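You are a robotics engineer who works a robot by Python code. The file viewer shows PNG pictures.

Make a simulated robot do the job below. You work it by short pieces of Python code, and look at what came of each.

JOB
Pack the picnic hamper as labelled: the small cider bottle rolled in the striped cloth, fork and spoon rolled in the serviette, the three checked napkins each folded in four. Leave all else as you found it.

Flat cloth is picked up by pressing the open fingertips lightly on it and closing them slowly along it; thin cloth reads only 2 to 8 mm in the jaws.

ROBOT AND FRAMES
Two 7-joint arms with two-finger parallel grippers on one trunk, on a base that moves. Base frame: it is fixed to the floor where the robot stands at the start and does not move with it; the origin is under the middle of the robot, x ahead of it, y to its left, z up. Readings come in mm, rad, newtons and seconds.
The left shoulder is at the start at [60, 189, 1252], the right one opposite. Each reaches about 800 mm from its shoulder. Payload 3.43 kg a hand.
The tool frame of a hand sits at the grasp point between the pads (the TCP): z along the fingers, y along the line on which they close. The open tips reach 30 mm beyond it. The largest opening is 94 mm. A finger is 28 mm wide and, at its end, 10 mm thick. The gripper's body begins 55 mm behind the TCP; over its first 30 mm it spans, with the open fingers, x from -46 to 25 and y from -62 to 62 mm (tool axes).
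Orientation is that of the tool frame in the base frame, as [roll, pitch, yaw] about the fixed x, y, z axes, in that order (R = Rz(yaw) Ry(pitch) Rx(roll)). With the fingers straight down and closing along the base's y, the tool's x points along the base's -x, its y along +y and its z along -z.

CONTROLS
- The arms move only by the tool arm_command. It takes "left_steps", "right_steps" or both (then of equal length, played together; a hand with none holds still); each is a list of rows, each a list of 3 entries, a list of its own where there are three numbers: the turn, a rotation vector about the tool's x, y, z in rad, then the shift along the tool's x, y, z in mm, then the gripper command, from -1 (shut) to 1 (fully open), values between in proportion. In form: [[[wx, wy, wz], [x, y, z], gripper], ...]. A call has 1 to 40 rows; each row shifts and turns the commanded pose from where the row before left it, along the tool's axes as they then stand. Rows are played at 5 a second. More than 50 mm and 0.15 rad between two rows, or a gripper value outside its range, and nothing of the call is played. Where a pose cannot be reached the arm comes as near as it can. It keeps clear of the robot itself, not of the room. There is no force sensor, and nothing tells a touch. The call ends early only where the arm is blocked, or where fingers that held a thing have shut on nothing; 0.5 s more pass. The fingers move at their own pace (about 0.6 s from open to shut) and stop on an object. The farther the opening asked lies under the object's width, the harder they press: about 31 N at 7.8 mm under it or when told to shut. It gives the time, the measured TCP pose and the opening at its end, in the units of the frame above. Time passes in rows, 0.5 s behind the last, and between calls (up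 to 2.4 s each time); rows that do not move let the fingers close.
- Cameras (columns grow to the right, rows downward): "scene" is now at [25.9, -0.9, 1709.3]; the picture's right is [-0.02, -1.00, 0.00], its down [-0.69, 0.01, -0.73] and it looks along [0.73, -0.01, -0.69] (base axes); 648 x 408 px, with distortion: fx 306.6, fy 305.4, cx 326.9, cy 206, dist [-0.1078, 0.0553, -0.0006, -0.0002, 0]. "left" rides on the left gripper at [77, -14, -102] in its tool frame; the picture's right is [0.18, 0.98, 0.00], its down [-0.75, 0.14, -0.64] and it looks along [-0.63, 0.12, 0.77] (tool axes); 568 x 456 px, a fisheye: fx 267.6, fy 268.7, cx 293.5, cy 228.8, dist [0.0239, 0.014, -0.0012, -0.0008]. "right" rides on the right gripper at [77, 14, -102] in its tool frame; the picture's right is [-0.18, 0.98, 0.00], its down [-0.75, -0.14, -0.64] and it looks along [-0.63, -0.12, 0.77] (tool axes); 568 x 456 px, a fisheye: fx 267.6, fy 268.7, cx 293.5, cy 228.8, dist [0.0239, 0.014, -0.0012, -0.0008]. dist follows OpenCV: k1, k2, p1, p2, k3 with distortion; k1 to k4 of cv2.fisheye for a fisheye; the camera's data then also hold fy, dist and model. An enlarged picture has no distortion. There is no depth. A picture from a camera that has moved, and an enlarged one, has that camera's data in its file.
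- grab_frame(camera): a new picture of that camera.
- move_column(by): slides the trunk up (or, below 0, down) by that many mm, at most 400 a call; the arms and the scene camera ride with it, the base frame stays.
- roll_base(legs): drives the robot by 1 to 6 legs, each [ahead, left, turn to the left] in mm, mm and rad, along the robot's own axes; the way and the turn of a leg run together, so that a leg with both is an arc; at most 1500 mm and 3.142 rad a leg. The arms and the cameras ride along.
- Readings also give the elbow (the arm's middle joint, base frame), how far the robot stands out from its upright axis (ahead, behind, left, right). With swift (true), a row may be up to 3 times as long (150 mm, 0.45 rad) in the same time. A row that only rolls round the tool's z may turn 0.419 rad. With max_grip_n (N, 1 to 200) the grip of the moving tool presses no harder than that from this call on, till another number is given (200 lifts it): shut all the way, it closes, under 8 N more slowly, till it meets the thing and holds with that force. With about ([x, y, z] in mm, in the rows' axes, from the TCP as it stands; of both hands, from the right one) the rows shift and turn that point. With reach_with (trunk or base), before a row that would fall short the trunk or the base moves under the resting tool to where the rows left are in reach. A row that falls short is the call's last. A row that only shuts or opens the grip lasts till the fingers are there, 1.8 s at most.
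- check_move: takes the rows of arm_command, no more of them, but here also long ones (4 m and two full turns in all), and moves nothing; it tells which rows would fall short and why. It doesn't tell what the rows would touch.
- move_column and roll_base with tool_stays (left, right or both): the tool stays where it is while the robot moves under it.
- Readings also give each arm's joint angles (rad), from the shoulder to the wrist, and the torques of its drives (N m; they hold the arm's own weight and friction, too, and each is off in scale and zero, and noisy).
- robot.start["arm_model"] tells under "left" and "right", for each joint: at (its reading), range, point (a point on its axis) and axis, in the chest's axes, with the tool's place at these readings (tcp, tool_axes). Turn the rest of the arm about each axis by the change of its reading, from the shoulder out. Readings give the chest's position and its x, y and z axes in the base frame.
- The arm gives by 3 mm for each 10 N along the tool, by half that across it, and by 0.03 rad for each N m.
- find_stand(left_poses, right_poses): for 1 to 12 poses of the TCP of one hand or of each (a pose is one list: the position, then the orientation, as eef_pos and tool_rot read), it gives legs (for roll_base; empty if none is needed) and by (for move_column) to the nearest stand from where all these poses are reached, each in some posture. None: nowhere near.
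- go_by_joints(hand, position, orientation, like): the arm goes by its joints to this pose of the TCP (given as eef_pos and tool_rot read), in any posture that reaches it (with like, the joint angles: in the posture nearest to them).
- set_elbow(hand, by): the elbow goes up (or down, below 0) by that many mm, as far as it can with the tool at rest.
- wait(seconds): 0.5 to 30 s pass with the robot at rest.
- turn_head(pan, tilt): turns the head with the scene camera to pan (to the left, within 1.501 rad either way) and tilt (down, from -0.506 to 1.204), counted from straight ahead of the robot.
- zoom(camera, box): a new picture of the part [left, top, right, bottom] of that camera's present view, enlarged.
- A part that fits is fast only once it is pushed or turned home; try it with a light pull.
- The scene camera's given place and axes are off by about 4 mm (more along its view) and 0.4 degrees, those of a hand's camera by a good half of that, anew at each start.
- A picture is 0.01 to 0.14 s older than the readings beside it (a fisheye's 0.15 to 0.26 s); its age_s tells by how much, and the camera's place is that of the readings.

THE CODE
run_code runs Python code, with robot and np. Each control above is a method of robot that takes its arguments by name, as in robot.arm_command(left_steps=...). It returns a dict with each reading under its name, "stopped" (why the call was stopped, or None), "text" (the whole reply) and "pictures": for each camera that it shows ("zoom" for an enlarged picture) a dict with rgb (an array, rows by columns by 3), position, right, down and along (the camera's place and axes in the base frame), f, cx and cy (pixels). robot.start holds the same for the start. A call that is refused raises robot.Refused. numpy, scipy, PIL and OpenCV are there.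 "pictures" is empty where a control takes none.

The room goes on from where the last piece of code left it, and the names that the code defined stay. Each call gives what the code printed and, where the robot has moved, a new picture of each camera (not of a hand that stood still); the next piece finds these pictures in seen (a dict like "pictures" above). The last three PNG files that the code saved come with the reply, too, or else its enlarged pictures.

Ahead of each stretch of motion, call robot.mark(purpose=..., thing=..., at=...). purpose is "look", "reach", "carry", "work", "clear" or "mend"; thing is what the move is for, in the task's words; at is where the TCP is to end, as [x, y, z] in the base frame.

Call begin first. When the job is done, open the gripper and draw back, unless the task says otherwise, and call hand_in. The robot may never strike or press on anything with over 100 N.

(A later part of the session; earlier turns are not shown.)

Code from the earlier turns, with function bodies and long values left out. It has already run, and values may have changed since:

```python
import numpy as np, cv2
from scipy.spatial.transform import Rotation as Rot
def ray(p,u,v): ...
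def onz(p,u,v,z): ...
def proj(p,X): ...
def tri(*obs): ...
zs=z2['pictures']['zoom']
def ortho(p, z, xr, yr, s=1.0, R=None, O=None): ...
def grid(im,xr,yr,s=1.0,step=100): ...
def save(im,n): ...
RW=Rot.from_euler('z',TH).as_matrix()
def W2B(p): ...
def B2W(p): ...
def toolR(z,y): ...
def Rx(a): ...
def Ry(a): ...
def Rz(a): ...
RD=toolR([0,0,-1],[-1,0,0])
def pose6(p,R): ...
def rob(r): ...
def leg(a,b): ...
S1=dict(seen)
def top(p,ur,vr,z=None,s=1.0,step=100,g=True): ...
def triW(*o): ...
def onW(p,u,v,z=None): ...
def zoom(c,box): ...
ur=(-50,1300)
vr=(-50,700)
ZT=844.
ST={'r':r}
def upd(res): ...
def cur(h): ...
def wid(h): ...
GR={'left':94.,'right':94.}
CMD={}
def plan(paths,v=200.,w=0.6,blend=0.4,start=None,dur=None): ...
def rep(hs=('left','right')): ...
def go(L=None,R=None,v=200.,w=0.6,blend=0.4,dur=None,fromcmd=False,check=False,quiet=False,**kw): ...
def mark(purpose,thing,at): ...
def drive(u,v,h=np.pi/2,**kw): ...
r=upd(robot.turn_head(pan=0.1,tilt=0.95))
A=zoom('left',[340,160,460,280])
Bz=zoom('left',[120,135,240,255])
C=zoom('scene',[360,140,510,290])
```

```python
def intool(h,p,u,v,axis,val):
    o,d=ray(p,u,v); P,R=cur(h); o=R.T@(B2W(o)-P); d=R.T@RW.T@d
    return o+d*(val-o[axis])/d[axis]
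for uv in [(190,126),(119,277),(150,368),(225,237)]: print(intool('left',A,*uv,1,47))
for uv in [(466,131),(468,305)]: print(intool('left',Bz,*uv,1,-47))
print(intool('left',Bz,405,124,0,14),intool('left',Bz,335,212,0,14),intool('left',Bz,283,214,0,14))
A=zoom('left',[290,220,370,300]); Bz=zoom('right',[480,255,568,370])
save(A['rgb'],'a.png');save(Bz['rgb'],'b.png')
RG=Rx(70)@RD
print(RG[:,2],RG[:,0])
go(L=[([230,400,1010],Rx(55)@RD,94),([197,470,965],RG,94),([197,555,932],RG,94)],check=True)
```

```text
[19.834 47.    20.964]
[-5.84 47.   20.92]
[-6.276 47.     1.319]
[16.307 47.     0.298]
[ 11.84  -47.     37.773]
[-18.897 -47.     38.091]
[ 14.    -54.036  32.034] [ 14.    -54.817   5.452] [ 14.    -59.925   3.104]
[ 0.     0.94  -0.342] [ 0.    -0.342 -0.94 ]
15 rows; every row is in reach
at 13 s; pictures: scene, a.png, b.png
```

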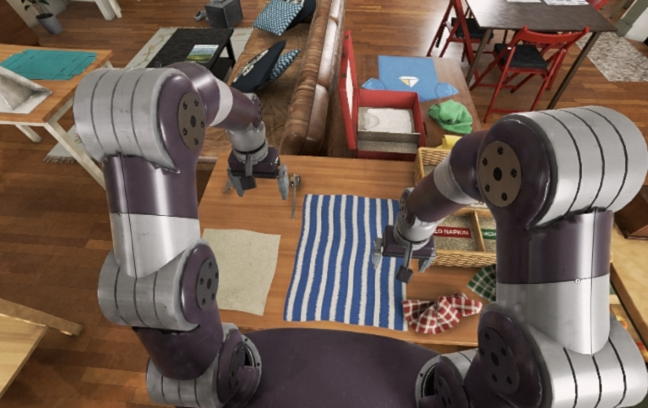

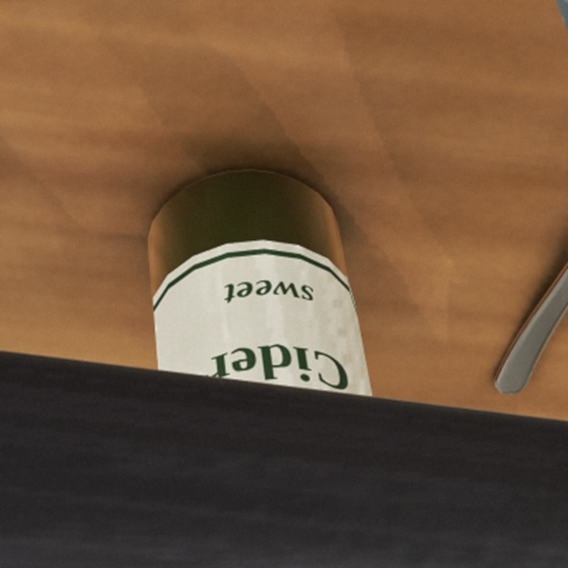

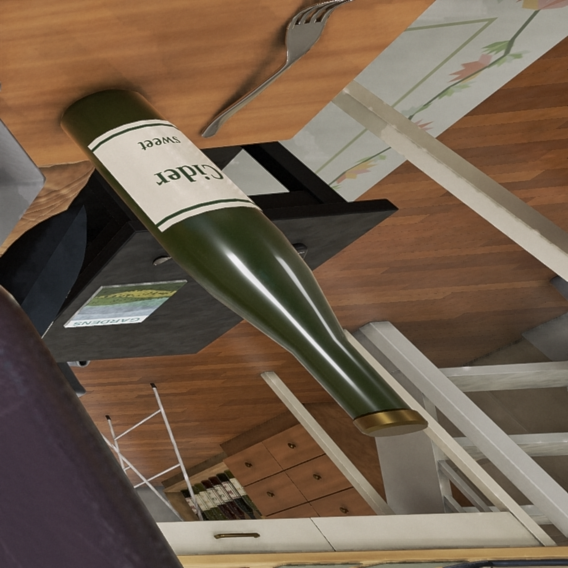

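```python
pl=[onW(A,*uv) for uv in [(148,240),(165,205),(200,178),(243,168),(290,177),(325,198),(341,232)]]
print(np.array(pl))
def circ(P):
    P=np.array(P)[:,:2];M=np.c_[2*P,np.ones(len(P))];s=np.linalg.lstsq(M,(P**2).sum(1),rcond=None)[0];return s[:2],np.sqrt(s[2]+s[:2]@s[:2])
print(circ(pl))
def linedist(p,u,v,c):
    o,d=ray(p,u,v);o=B2W(o);d=RW.T@d;n=np.array([-d[1],d[0]]);n/=np.linalg.norm(n);t=((np.array(c)-o[:2])@d[:2])/(d[:2]@d[:2]);return round(float((o[:2]-c)@n),1),round(float(o[2]+t*d[2]-ZT),1)
c=circ(pl)[0]
for uv in [(148,240),(157,368),(343,240),(371,392)]: print('L',linedist(A,*uv,c))
for uv in [(62,122),(145,97),(158,232),(262,208),(190,275),(295,250),(295,355),(342,335),(356,425),(420,415),(395,433)]: print('R',uv,linedist(Bz,*uv,c))
```

```text
[[215.792 567.116 844.   ]
 [214.118 550.643 844.   ]
 [206.096 536.991 844.   ]
 [193.933 530.215 844.   ]
 [178.386 531.12  844.   ]
 [164.893 537.83  844.   ]
 [155.359 551.518 844.   ]]
(array([185.391, 560.641]), np.float64(30.993482356796942))
L (-31.0, -2.1)
L (-30.9, 52.3)
L (31.3, 7.6)
L (31.4, 69.8)
R (62, 122) (-31.5, -4.5)
R (145, 97) (27.3, 3.7)
R (158, 232) (-30.9, 98.8)
R (262, 208) (28.5, 104.7)
R (190, 275) (-33.4, 130.6)
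R (295, 250) (24.3, 133.5)
R (295, 355) (-17.6, 186.7)
R (342, 335) (9.2, 182.2)
R (356, 425) (-18.3, 224.2)
R (420, 415) (9.3, 224.6)
R (395, 433) (-6.2, 230.3)
at 13 s; pictures: none, as the robot has not moved
```

```python
mark('reach','cider bottle',[188,550,932])
r=go(L=[([225,380,1030],Rx(50)@RD,94),([189,470,961],RG,94)],v=250,w=0.65)
```

```text
left p=[189.6 468.9 961.2] z=[ 0.    0.94 -0.34] y=[-1.  0. -0.] w=93.9 q=[ 0.34  1.    1.21  0.21  2.53  0.57 -2.73] err=[ 0.6 -1.1  0.2] rerr=[-0.1 -0.1 -0.1]
at 17 s; pictures: scene, left
```

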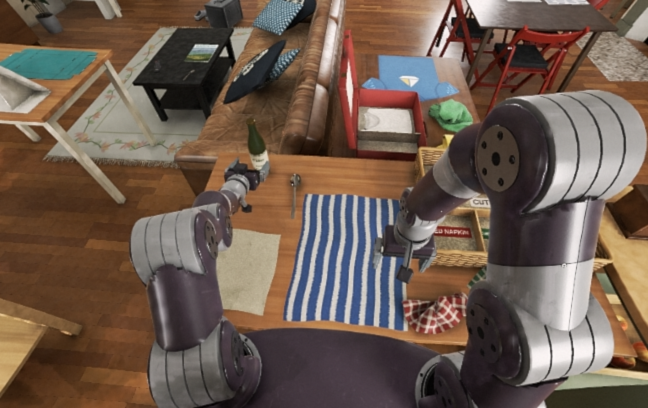

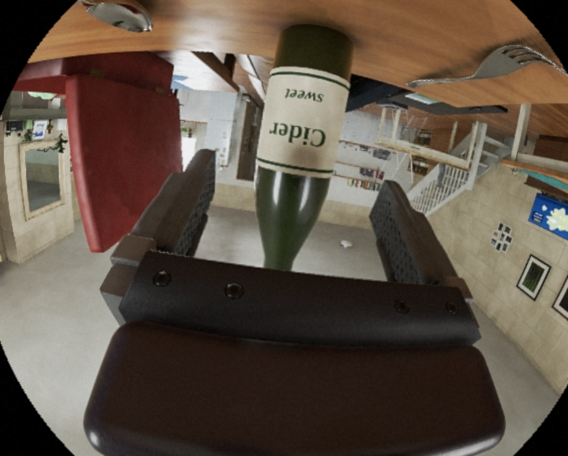

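```python
print(r['text'])
p=seen['left']
c=np.array([186,558.])
for uv in [(277,40),(353,45),(256,165),(333,177)]: print(uv,linedist(p,*uv,c))
RL=Rz(90)@Rx(-90)@RG
print(RL[:,2],RL[:,1],RL[:,0])
go(L=[([188,550,932],RG,94),([200,500,1020],Rx(-10)@RG,60),([350,330,1050],Rz(45)@Rx(-70)@RG,60),([550,220,960],RL,60),([550,220,884],RL,60)],check=True)
```

```text
time: 16.7
left_eef_pos: [650.0, -85.5, 961.2]
left_tool_rot: [-3.138, 1.22, -2.098]
left_gripper_width: 93.9
left_joint angles: [0.335, 0.998, 1.213, 0.209, 2.531, 0.569, -2.728]
left_joint torques: [0.33, -15.87, -8.61, -4.03, 0.33, 1.2, -0.11]
left_elbow: [512.0, -453.8, 1214.0]
right_eef_pos: [863.4, -613.3, 1078.1]
right_tool_rot: [-3.14, -0.009, -2.096]
right_gripper_width: 93.9
right_joint angles: [-0.267, 0.321, 0.147, 2.332, 0.0, 0.349, 0.26]
right_joint torques: [0.58, -8.01, -4.79, -3.19, 0.09, 0.01, 0.09]
right_elbow: [831.0, -734.0, 1527.1]
left joints allow a turn about the tool's z of: [0.349, -5.934]
trunk travel left (down, up): [-824.0, 166.0]
robot x, y, heading: [599.0, -838.1, 1.039]
stands out: [710.0, 260.0, 400.0, 270.0]
chest position: [598.5, -834.5, 1250.1]
chest axes: [[0.507, 0.8619, -0.0018], [-0.8619, 0.507, -0.0007], [0.0003, 0.0019, 1.0]]
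head pan, tilt: [0.099, 0.949]
(277, 40) (-30.0, 6.6)
(353, 45) (28.1, -1.2)
(256, 165) (-29.4, 106.5)
(333, 177) (32.3, 105.0)
[ 0.342 -0.    -0.94 ] [-0. -1.  0.] [ 0.94  -0.     0.342]
27 rows; left hand would fall short: row 14, 15, 16, 17, 18, 19, 20, 21, 22, 23, 24, 25 (row 14: joint 5 at its end (1 is at the shoulder); short by 17.0 mm and 0.105 rad; another posture of the arm reaches the last pose; with reach_with the robot looks for a place from which the rows are in reach)
at 17 s; pictures: scene
```

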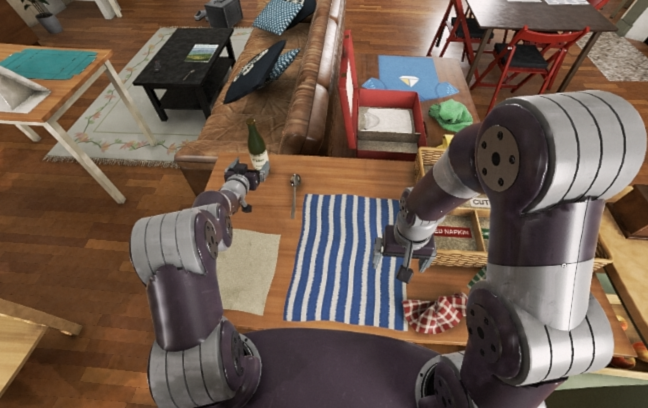

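```python
mark('reach','cider bottle',[186,550,932])
r=go(L=[([186,550,932],RG,94)],v=120)
r=upd(robot.arm_command(left_steps=[[[0,0,0],[0,0,0],-1]],max_grip_n=30)); GR['left']=0
rep(['left'])
PATH=[([190,520,990],RG,0),([215,440,1040],Rz(-5)@Rx(-30)@RG,0),([290,340,1040],Rz(5)@Rx(-62)@RG,0),([430,260,1000],Rz(55)@Rx(-85)@RG,0),([547,220,940],RL,0),([547,220,886],RL,0)]
go(L=PATH,check=True)
```

```text
left p=[185.5 549.9 932.1] z=[-0.    0.94 -0.34] y=[-1. -0. -0.] w=93.9 q=[ 0.29  1.62  0.37  0.25  2.41  0.41 -2.55] err=[-0.5 -0.1  0.1] rerr=[-0.1 -0.2  0.2]
left p=[185.8 550.7 932.4] z=[ 0.    0.94 -0.34] y=[-1. -0. -0.] w=62.0 q=[ 0.29  1.63  0.36  0.25  2.4   0.41 -2.54] err=[-0.2  0.7  0.4] rerr=[ 0.1 -0.2  0.1]
28 rows; every row is in reach
at 19 s; pictures: scene, left
```

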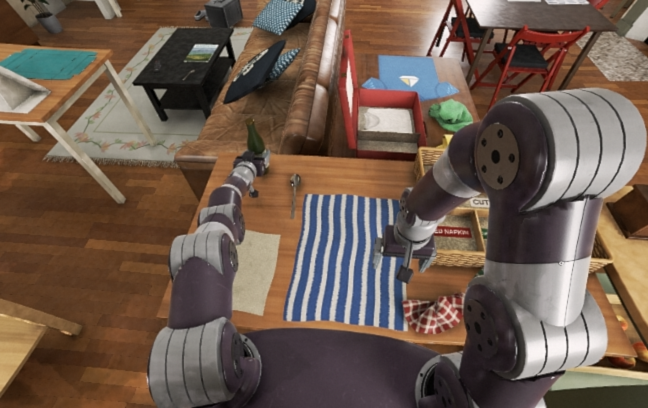

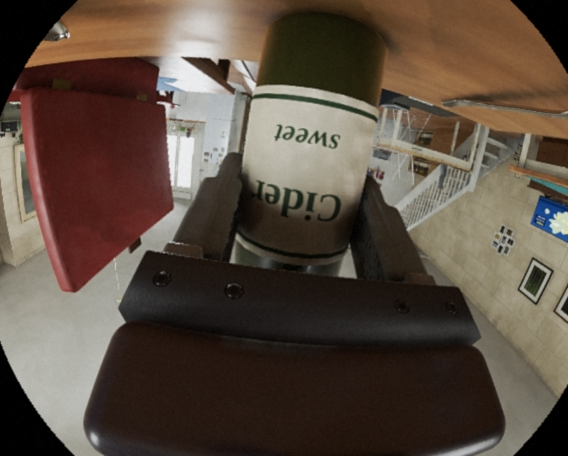

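```python
mark('carry','cider bottle',[547,220,886])
RV=Rz(90)@RD   # fingers down, closing along v, camera toward +u
pr,Rr=cur('right')
PATH[-1]=([547,220,905],RL,0)
RP=[(pr+(np.array([690,45,1010])-pr)*f,Rz(90*f)@RD,94-40*f) for f in (0.15,0.45,0.75,1,1,1)]
go(L=PATH,R=RP,check=True)
r=go(L=PATH,R=RP,v=220,w=0.62)
```

```text
28 rows; every row is in reach
left p=[547.6 220.9 903.5] z=[ 0.34  0.   -0.94] y=[ 0. -1. -0.] w=62.0 q=[-0.37  1.09  0.06  1.77  1.33  0.33  0.65] err=[ 0.6  0.9 -1.5] rerr=[0.1 0.4 0.1]
right p=[ 690.5   43.5 1009.9] z=[-0. -0. -1.] y=[-0. -1.  0.] w=55.2 q=[-0.12 -0.01  0.88  2.22  0.03  0.05 -1.48] err=[ 0.5 -1.5 -0.1] rerr=[-0.1  0.1 -0.3]
at 26 s; pictures: scene, right, left
```

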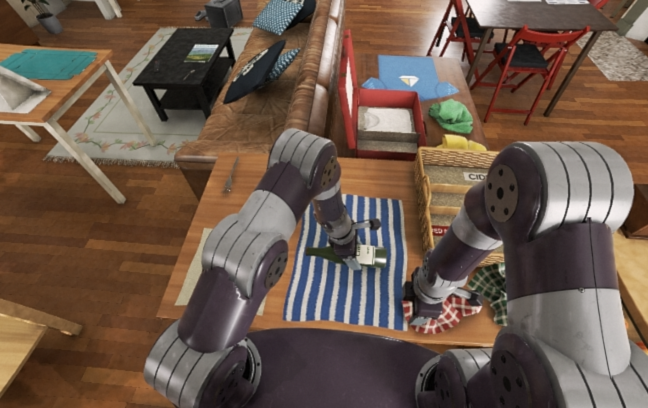

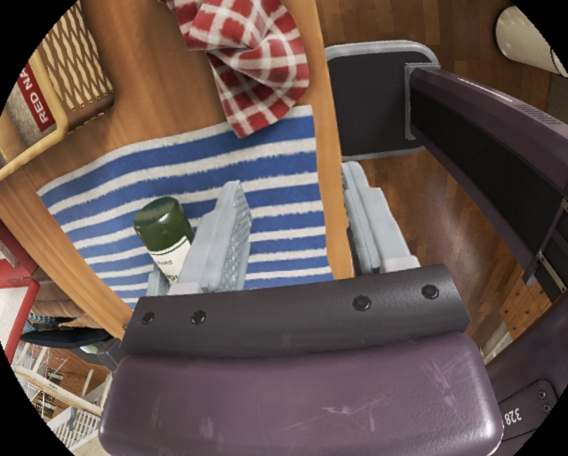

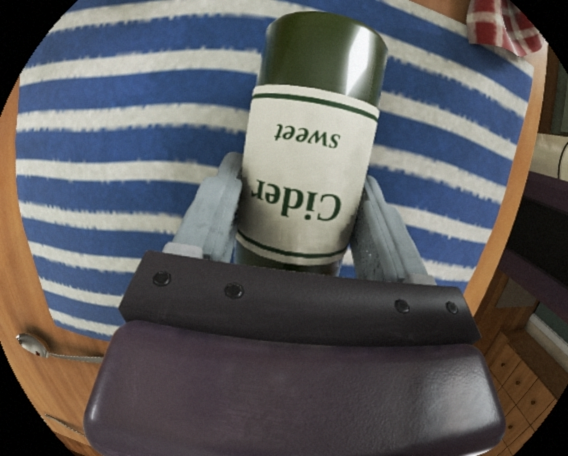

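```python
q0=np.array(ST['r']['left_joint torques'])
r=go(L=[([547,220,887],RL,0)],v=50,fromcmd=True); print(q0,ST['r']['left_joint torques'])
```

```text
left p=[547.8 220.5 891.2] z=[ 0.33  0.01 -0.94] y=[ 0.   -1.   -0.01] w=62.0 q=[-0.37  1.12  0.08  1.74  1.37  0.32  0.61] err=[0.8 0.5 4.2] rerr=[0.4 0.5 0.1]
[  0.77 -17.79  -9.01  -1.56   0.16   0.87  -0.09] [0.87, -11.21, -3.97, 0.64, -0.07, 0.08, -0.09]
at 27 s; pictures: scene, left
```

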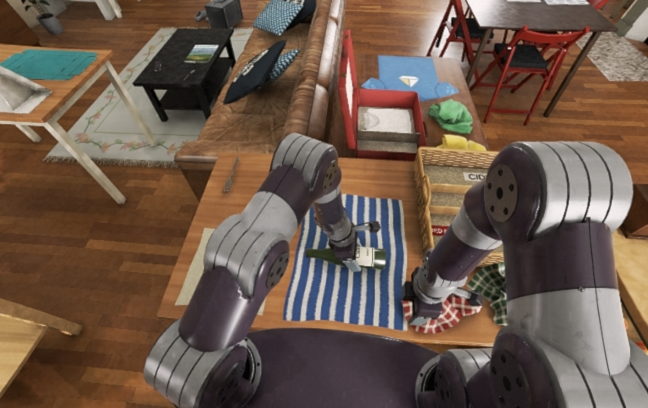

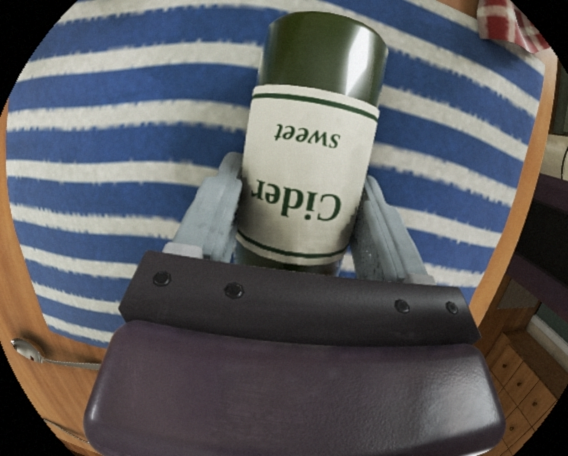

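```python
mark('clear','cider bottle',[547,220,891])
r=go(L=[([547,220,891],RL,64),([547,220,891],RL,84)],v=50,fromcmd=True,dur=[0.2,0.6]); print(ST['r']['left_joint torques'])
ur=(300,800);vr=(-30,520)
save(top(seen['right'],ur,vr,z=848,s=0.8,step=50),'a.png')
```

```text
left p=[547.2 220.2 889.8] z=[ 0.34  0.   -0.94] y=[ 0. -1. -0.] w=82.1 q=[-0.37  1.12  0.09  1.74  1.39  0.32  0.58] err=[ 0.2  0.2 -1.2] rerr=[0.2 0.2 0.1]
[0.51, -15.37, -7.33, -0.88, 0.17, 0.44, -0.13]
at 29 s; pictures: scene, left, a.png
```

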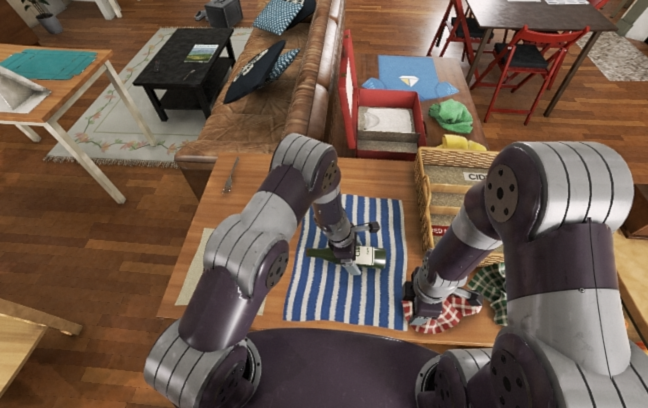

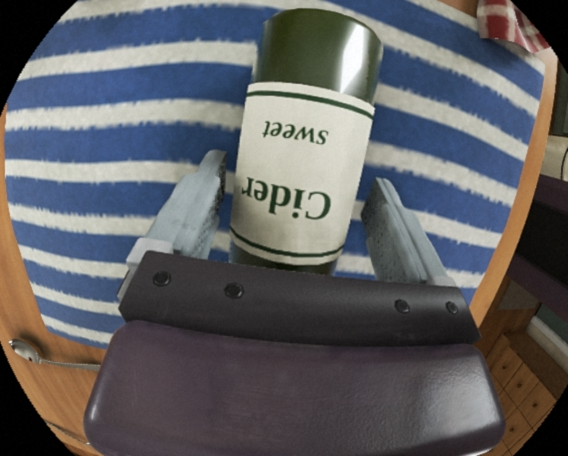

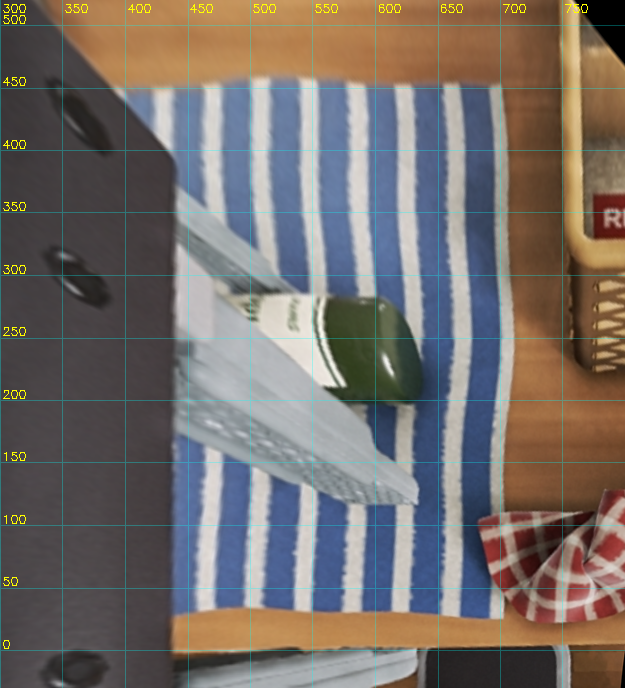

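```python
mark('reach','striped cloth',[440,56,880])
pr,Rr=cur('right')
Lp=[([528,218,965],RL,84),([450,100,955],Ry(-6)@RV,55),([440,54,893],RV,46)]
Rp=[([672,48,985],RV,50),([635,54,935],RV,46),([625,56,893],RV,46)]
go(L=Lp,R=Rp,check=True)
r=go(L=Lp,R=Rp,v=180)
ur=(330,730);vr=(-30,200)
save(np.vstack([top(robot.grab_frame(camera=c)['pictures'][c],ur,vr,z=848,s=0.6,step=50) for c in ('left','right')]),'a.png')
```

```text
10 rows; every row is in reach
left p=[440.6  53.9 892.6] z=[-0.   -0.01 -1.  ] y=[ 0.   -1.    0.01] w=46.9 q=[-0.49  0.22  1.35  1.58  2.37  0.   -0.31] err=[ 0.6 -0.1 -0.4] rerr=[-0.3  0.2  0.1]
right p=[624.9  57.  893.1] z=[ 0. -0. -1.] y=[ 0. -1.  0.] w=48.0 q=[-0.41  0.17  1.41  1.56  0.05  0.   -1.22] err=[-0.1  1.   0.1] rerr=[-0.  -0.   0.2]
at 32 s; pictures: scene, right, left, a.png
```

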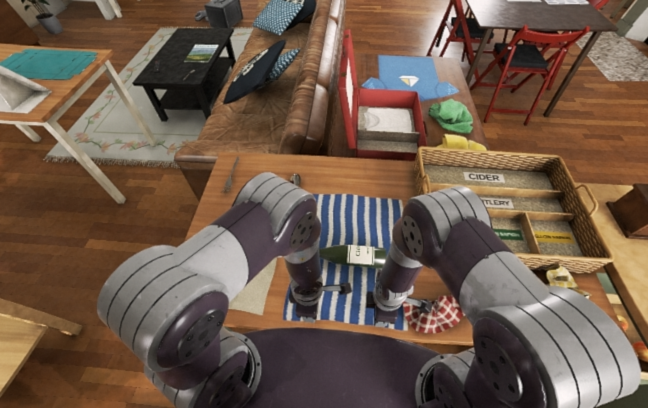

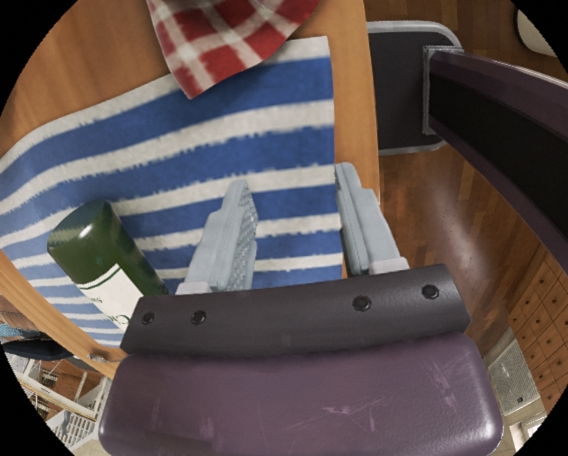

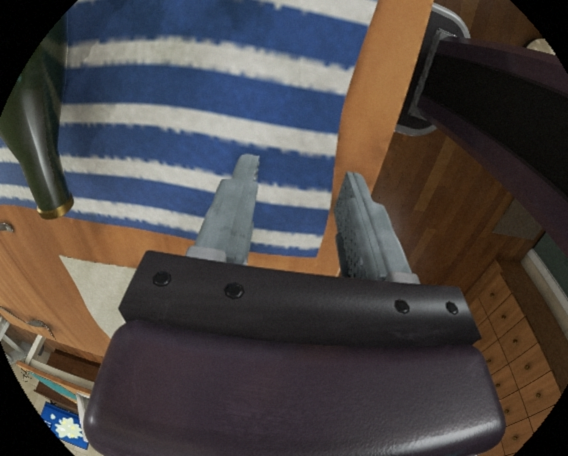

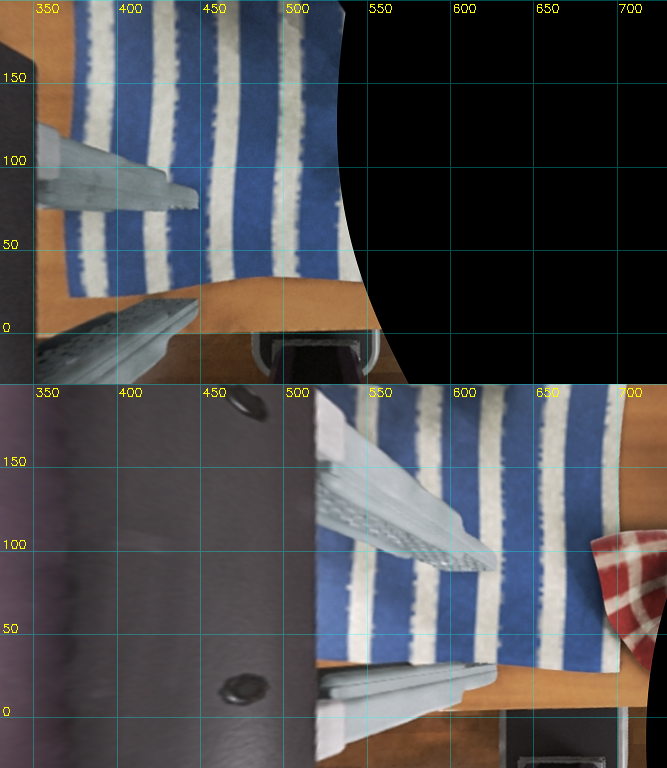

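```python
HZ=zoom('scene',[405,135,625,285])
A=zoom('left',[225,135,385,255]); Bz=zoom('right',[210,140,380,260])
save(A['rgb'],'a.png');save(Bz['rgb'],'b.png');save(HZ['rgb'],'c.png')
```

```text
at 32 s; pictures: a.png, b.png, c.png
```

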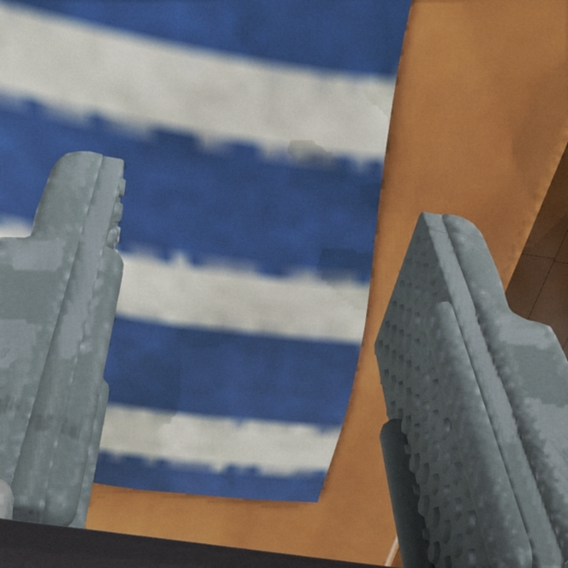

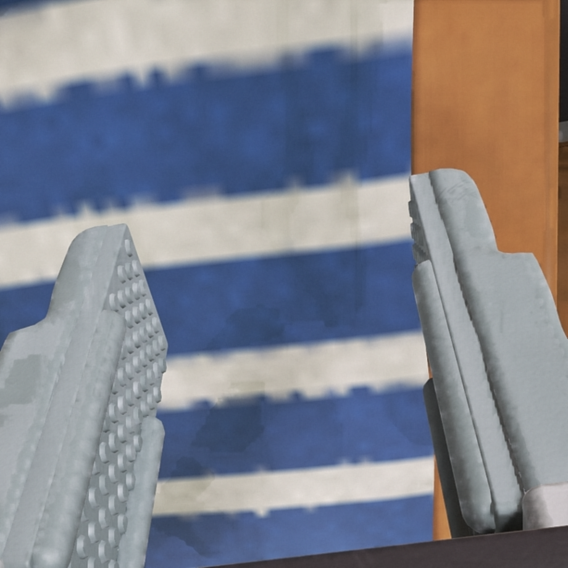

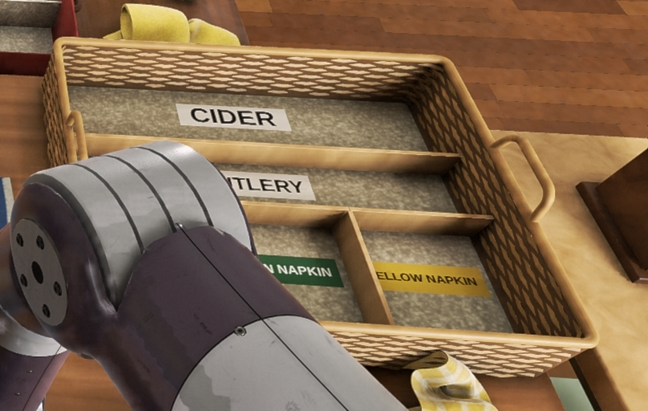

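```python
def offs(h,p,obs):
    out=[]
    for (u,v),X in obs:
        out.append(np.array(X)-intool(h,p,u,v,2,30))
    return np.array(out)
wl,wr=wid('left')/2,wid('right')/2
print(offs('left',A,[((124,158),(14,-wl,30)),((421,213),(14,wl,30)),((375,348),(-14,wl,30))]))
print(offs('right',Bz,[((128,224),(14,-wr,30)),((167,350),(-14,-wr,30)),((409,176),(14,wr,30))]))
for h in ('left','right'): CMD[h]=cur(h)
t0={h:np.array(ST['r'][h+'_joint torques']) for h in CMD}
r=go(L=[([440,61,885],RV,46),([440,61,878],RV,46)],R=[([625,61,885],RV,46),([625,61,878],RV,46)],v=[50,20],fromcmd=True)
for h in t0: print(np.array(ST['r'][h+'_joint torques'])-t0[h])
```

```text
[[-0.836 -3.026  0.   ]
 [-0.383 -4.934  0.   ]
 [-0.632 -5.204  0.   ]]
[[ 4.182  1.964 -0.   ]
 [ 4.685  2.715 -0.   ]
 [ 4.037  0.377 -0.   ]]
left p=[440.1  60.7 878.2] z=[ 0.  0. -1.] y=[ 0. -1. -0.] w=46.9 q=[-0.46  0.25  1.38  1.51  2.36  0.   -0.32] err=[ 0.1 -0.3  0.2] rerr=[ 0.1 -0.3  0.1]
right p=[624.7  60.3 878.3] z=[-0. -0. -1.] y=[ 0. -1.  0.] w=48.0 q=[-0.4   0.18  1.47  1.47  0.03  0.02 -1.2 ] err=[-0.3 -0.7  0.3] rerr=[-0.   0.1  0.2]
[-0.26  0.62  0.27 -0.27  0.06 -0.06  0.02]
[-0.09  0.38 -0.14 -0.16  0.03 -0.18  0.  ]
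at 33 s; pictures: scene, right, left
```

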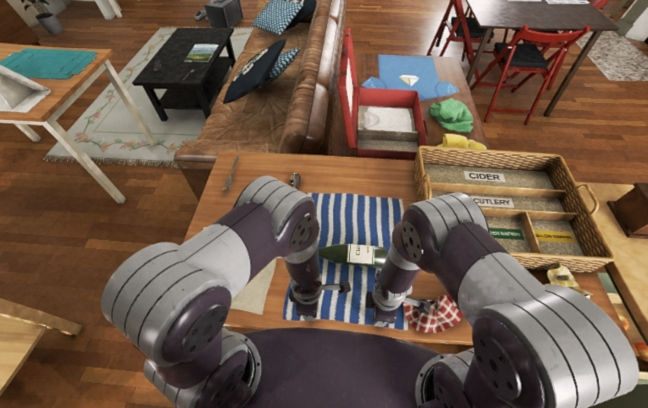

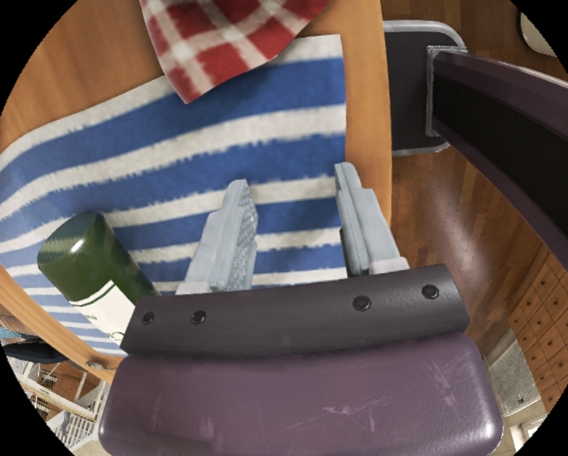

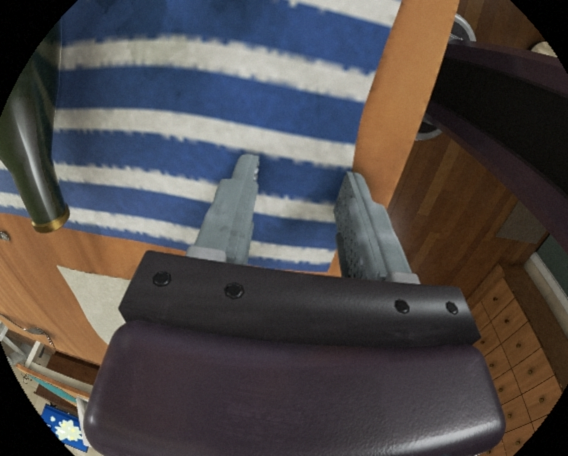

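```python
CAL={'left':np.array([-0.6,-4.0,0]),'right':np.array([4.3,1.8,0])}
def cal(h,p):
    q=dict(p); R=RW@cur(h)[1]; q['position']=np.array(p['position'])+R@CAL[h]; return q
r=go(L=[([440,63,874],RV,46)],R=[([625,62,874],RV,46)],v=20,fromcmd=True)
for h in t0: print(np.array(ST['r'][h+'_joint torques'])-t0[h])
```

```text
left p=[440.3  63.7 874.6] z=[ 0.  0. -1.] y=[ 0. -1. -0.] w=46.9 q=[-0.46  0.27  1.38  1.49  2.35  0.   -0.32] err=[0.3 0.7 0.6] rerr=[ 0.1 -0.3  0.1]
right p=[624.8  62.6 873.7] z=[ 0. -0. -1.] y=[ 0. -1.  0.] w=48.0 q=[-0.4   0.21  1.47  1.45  0.02  0.01 -1.19] err=[-0.2  0.6 -0.3] rerr=[-0.  -0.   0.2]
[-0.12 -0.43  0.22 -0.06  0.01  0.    0.01]
[ 0.13  0.   -0.15  0.09  0.   -0.11 -0.02]
at 35 s; pictures: scene, right, left
```

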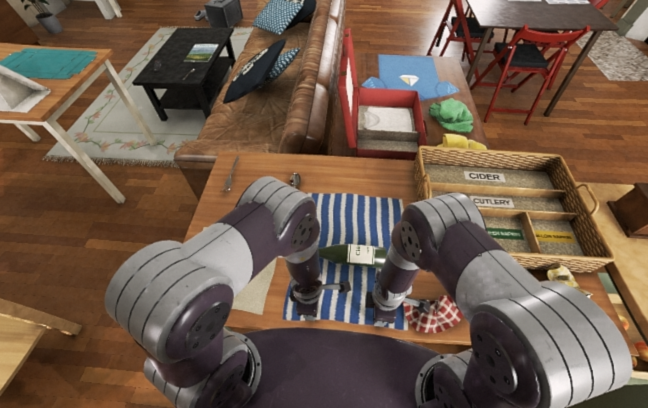

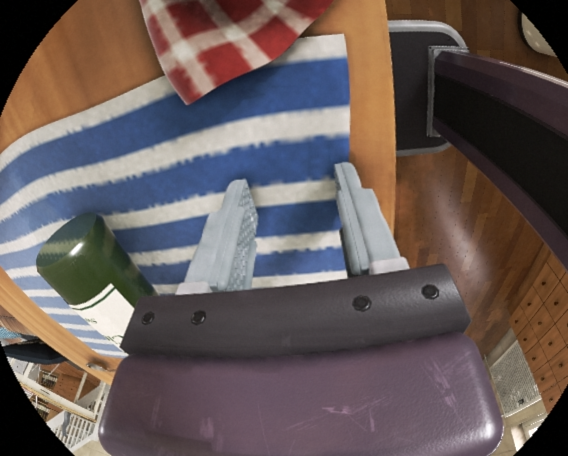

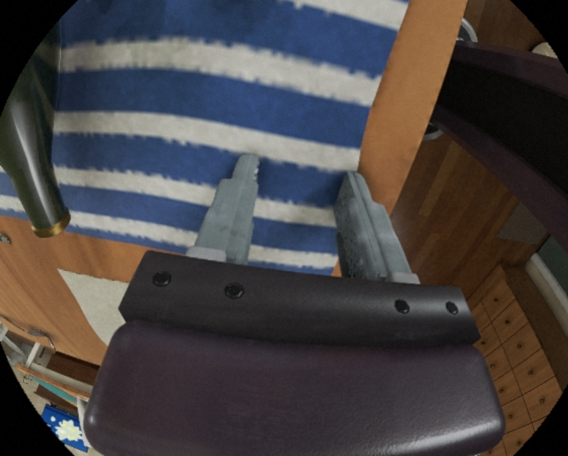

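```python
r=go(L=[([440,63,869],RV,46)],R=[([625,62,869],RV,46)],v=20,fromcmd=True)
for h in t0: print(np.array(ST['r'][h+'_joint torques'])-t0[h])
```

```text
left p=[440.   63.  872.9] z=[ 0. -0. -1.] y=[ 0. -1.  0.] w=44.0 q=[-0.46  0.29  1.38  1.47  2.35  0.   -0.32] err=[-0.   0.   3.9] rerr=[-0.1 -0.   0.1]
right p=[625.1  62.1 870.6] z=[ 0. -0. -1.] y=[ 0. -1.  0.] w=47.7 q=[-0.4   0.26  1.44  1.46  0.01 -0.01 -1.19] err=[0.1 0.1 1.6] rerr=[-0.  -0.   0.2]
[-0.19  2.96  1.77  0.3   0.09  0.22  0.03]
[-0.1   1.37  1.26  0.33 -0.01  0.04  0.02]
at 36 s; pictures: scene, right
```

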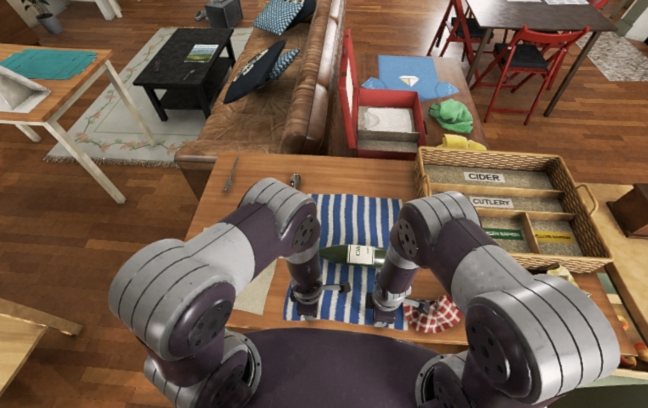

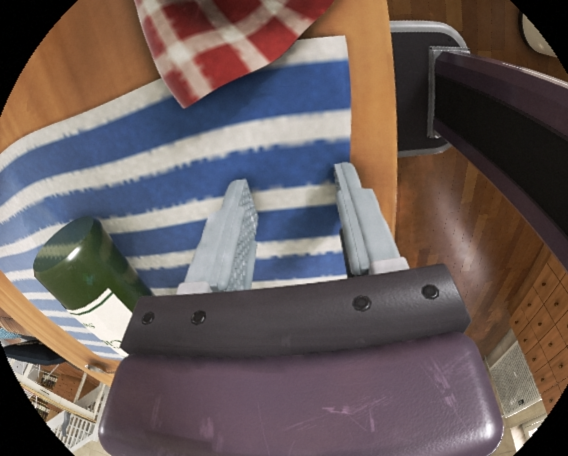

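```python
ZT=841.
ZC={'left':873.,'right':870.6}
mark('work','striped cloth',[440,83,871])
r=go(L=[([440,63,871],RV,44),([440,83,871],RV,0),([440,83,871],RV,0)],R=[([625,62,868.7],RV,46),([625,83,868.7],RV,0),([625,83,868.7],RV,0)],dur=[0.2,1.6,0.4],blend=0.2,fromcmd=True,max_grip_n=200)
```

```text
left p=[439.7  82.2 873.4] z=[ 0. -0. -1.] y=[-0. -1.  0.] w=6.2 q=[-0.43  0.4   1.25  1.5   2.33  0.   -0.33] err=[-0.3 -0.8  2.4] rerr=[-0.1 -0.2 -0.1]
right p=[624.9  81.9 870.5] z=[ 0. -0. -1.] y=[ 0. -1.  0.] w=2.6 q=[-0.37  0.39  1.28  1.49  0.03 -0.01 -1.24] err=[-0.1 -1.1  1.8] rerr=[-0.2 -0.1  0.2]
at 39 s; pictures: scene, right, left
```

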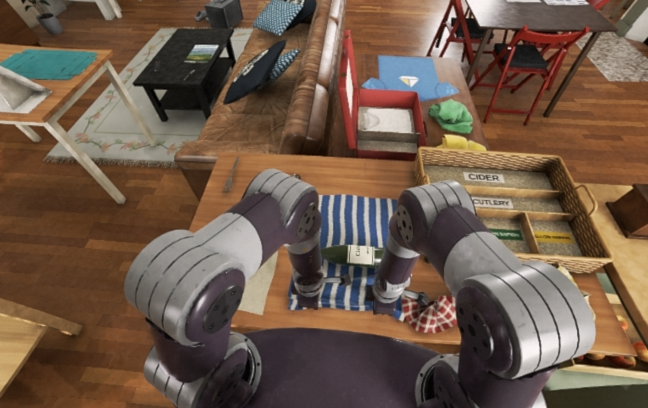

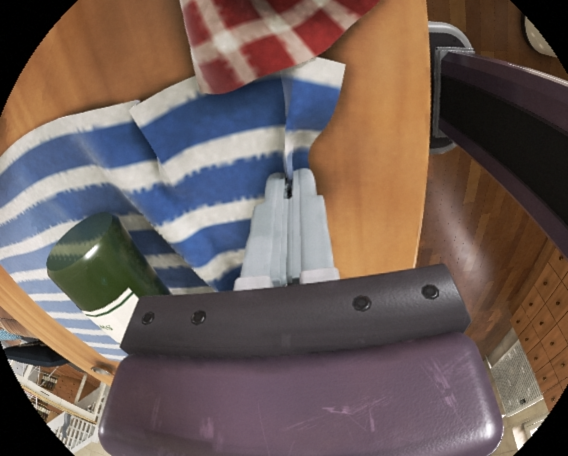

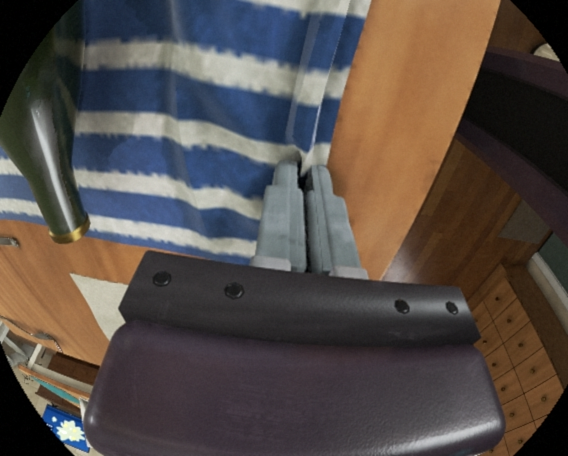

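```python
mark('work','striped cloth',[440,272,935])
arc=[(86,30),(115,85),(180,120),(240,104),(272,68)]
Lp=[([440,v,ZC['left']+z],RV,0) for v,z in arc]; Rp=[([625,v,ZC['right']+z],RV,0) for v,z in arc]
go(L=Lp,R=Rp,check=True,fromcmd=True)
r=go(L=Lp,R=Rp,v=110,fromcmd=True)
save(zoom('scene',[260,170,440,330])['rgb'],'a.png')
```

```text
9 rows; every row is in reach
STOPPED: stopped in row 15 (left hand): the arm was blocked; the commanded pose is now the measured one
time: 44.1
left_eef_pos: [740.5, -435.4, 983.4]
left_tool_rot: [-3.091, 0.032, -0.522]
left_gripper_width: 2.4
left_joint angles: [-0.321, 1.002, -0.213, 2.133, 2.887, -0.187, -0.991]
left_joint torques: [2.06, -13.78, -5.57, 0.78, -0.16, -0.81, -0.15]
left_elbow: [670.0, -511.1, 1446.2]
right_eef_pos: [922.8, -473.6, 940.3]
right_tool_rot: [3.136, 0.009, -0.52]
right_gripper_width: 2.4
right_joint angles: [-0.216, 0.935, 0.325, 1.484, 0.024, 0.4, -1.389]
right_joint torques: [2.52, -14.07, -6.87, -3.74, -0.47, -0.33, 0.16]
right_elbow: [881.0, -606.2, 1383.0]
left joints allow a turn about the tool's z of: [0.0, 0.0]
right joints allow a turn about the tool's z of: [4.363, -1.571]
trunk travel left (down, up): [-845.0, 145.0]
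robot x, y, heading: [599.0, -838.1, 1.039]
stands out: [530.0, 260.0, 270.0, 270.0]
chest position: [599.8, -834.5, 1272.5]
chest axes: [[0.507, 0.8619, -0.0023], [-0.8619, 0.507, 0.0002], [0.0013, 0.0019, 1.0]]
head pan, tilt: [0.099, 0.949]
stopped in row 15 (left hand): the arm was blocked; the commanded pose is now the measured one
left p=[444.1 212.2 983.4] z=[-0.03  0.05 -1.  ] y=[ 0.   -1.   -0.05] w=2.4 q=[-0.32  1.   -0.21  2.13  2.89 -0.19 -0.99] err=[  4.1 -59.8  42.4] rerr=[2.9 1.8 0.3]
right p=[620.8 271.1 940.3] z=[-0.01 -0.01 -1.  ] y=[ 0.01 -1.    0.01] w=2.4 q=[-0.22  0.94  0.32  1.48  0.02  0.4  -1.39] err=[-4.2 -0.9  1.7] rerr=[-0.3  0.5  0.5]
at 44 s; pictures: scene, right, left, a.png
```

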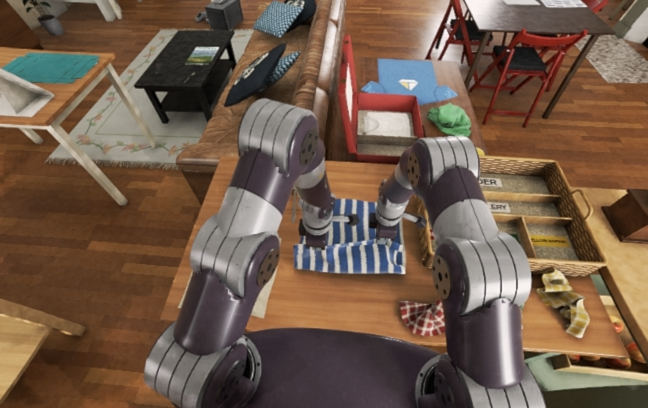

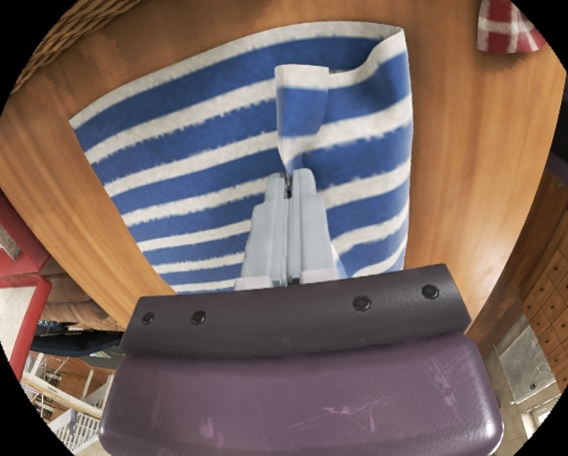

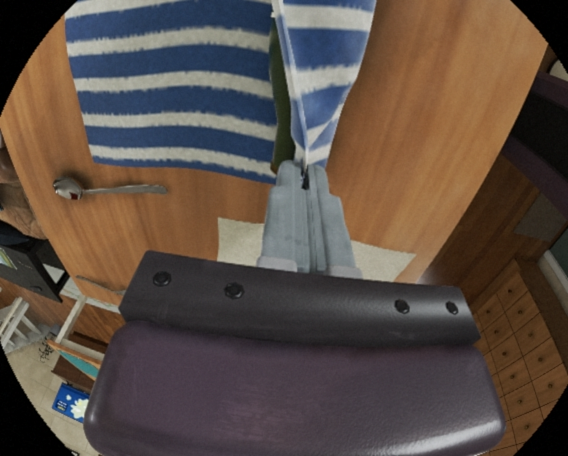

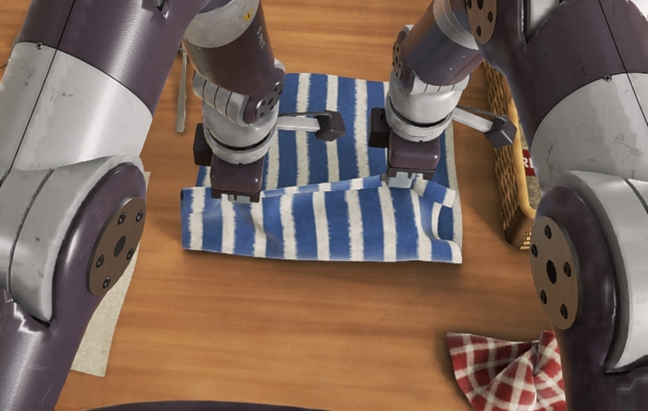

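```python
for h in ('left','right'): CMD[h]=cur(h)
GR['left']=GR['right']=0
mark('mend','striped cloth',[450,275,935])
Lp=[([450,235,975],Ry(12)@RV,0),([451,277,935],Ry(14)@RV,0)]
Rp=[([622,272,940],RV,0),([623,277,933],RV,0)]
go(L=Lp,R=Rp,check=True,v=80)
r=go(L=Lp,R=Rp,v=80)
save(zoom('scene',[270,170,440,300])['rgb'],'a.png')
```

```text
8 rows; every row is in reach
left p=[449.8 275.4 934.5] z=[-0.24 -0.   -0.97] y=[-0. -1.  0.] w=2.4 q=[-0.37  1.29 -0.26  1.68  2.71 -0.56 -0.82] err=[-1.2 -1.6 -0.5] rerr=[-0.2 -0.2 -0.2]
right p=[623.9 277.  932.6] z=[ 0.01  0.   -1.  ] y=[-0. -1. -0.] w=2.4 q=[-0.22  0.96  0.32  1.45 -0.02  0.4  -1.34] err=[ 0.9  0.  -0.4] rerr=[ 0.1 -0.4 -0.1]
at 46 s; pictures: scene, right, left, a.png
```

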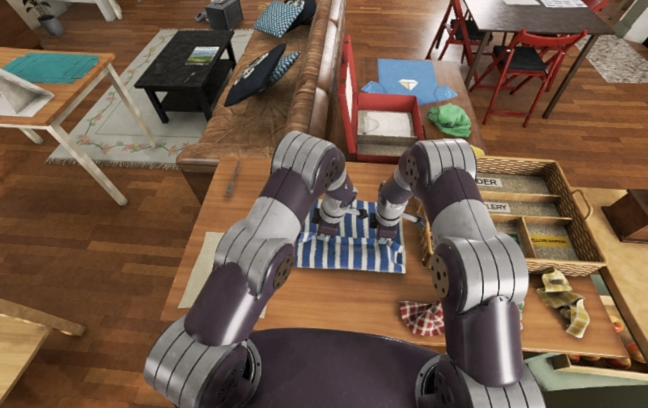

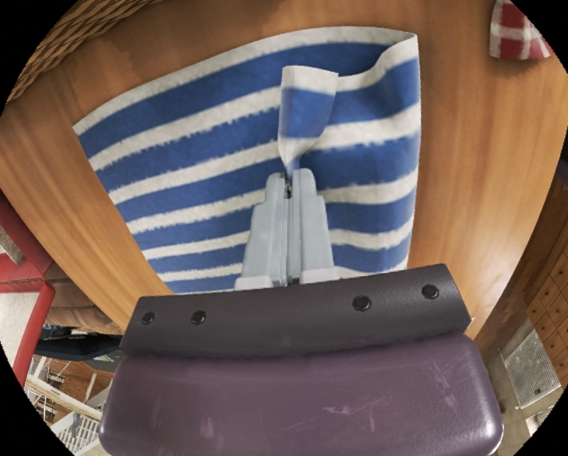

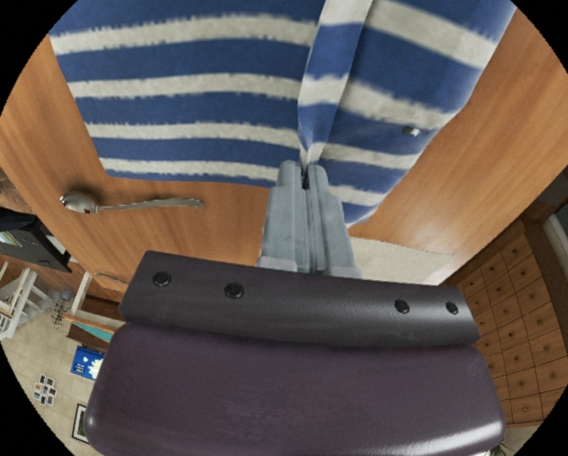

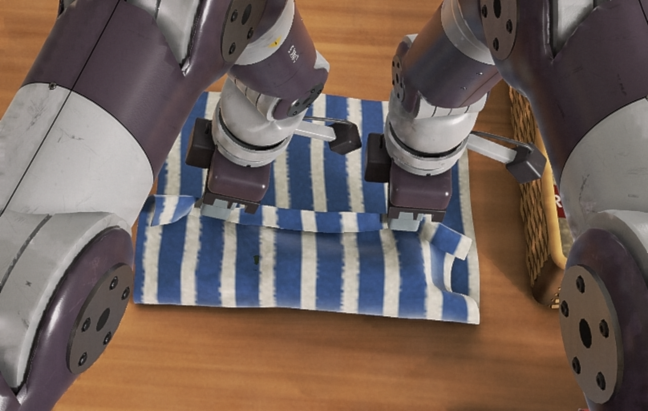

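```python
mark('work','striped cloth',[451,298,893])
Lp=[([451,292,915],Ry(14)@RV,0),([451,297,893],Ry(14)@RV,0)]
Rp=[([623,292,913],RV,0),([623,297,891],RV,0)]
r=go(L=Lp,R=Rp,v=60,fromcmd=True)
save(zoom('scene',[270,170,440,300])['rgb'],'a.png')
ur=(340,740);vr=(150,400)
save(np.vstack([top(cal(c,robot.grab_frame(camera=c)['pictures'][c]),ur,vr,z=872,s=0.6,step=50) for c in ('left','right')]),'b.png')
```

```text
left p=[449.8 295.7 892.5] z=[-0.24 -0.   -0.97] y=[-0. -1.  0.] w=2.4 q=[-0.35  1.44 -0.25  1.5   2.72 -0.58 -0.85] err=[-1.2 -1.3 -0.5] rerr=[-0.2 -0.2 -0.2]
right p=[624.1 297.7 890.9] z=[ 0.01  0.   -1.  ] y=[-0. -1. -0.] w=2.4 q=[-0.2   1.13  0.29  1.29 -0.02  0.43 -1.35] err=[ 1.1  0.7 -0.1] rerr=[ 0.1 -0.3 -0.1]
at 48 s; pictures: scene, right, left, a.png, b.png
```

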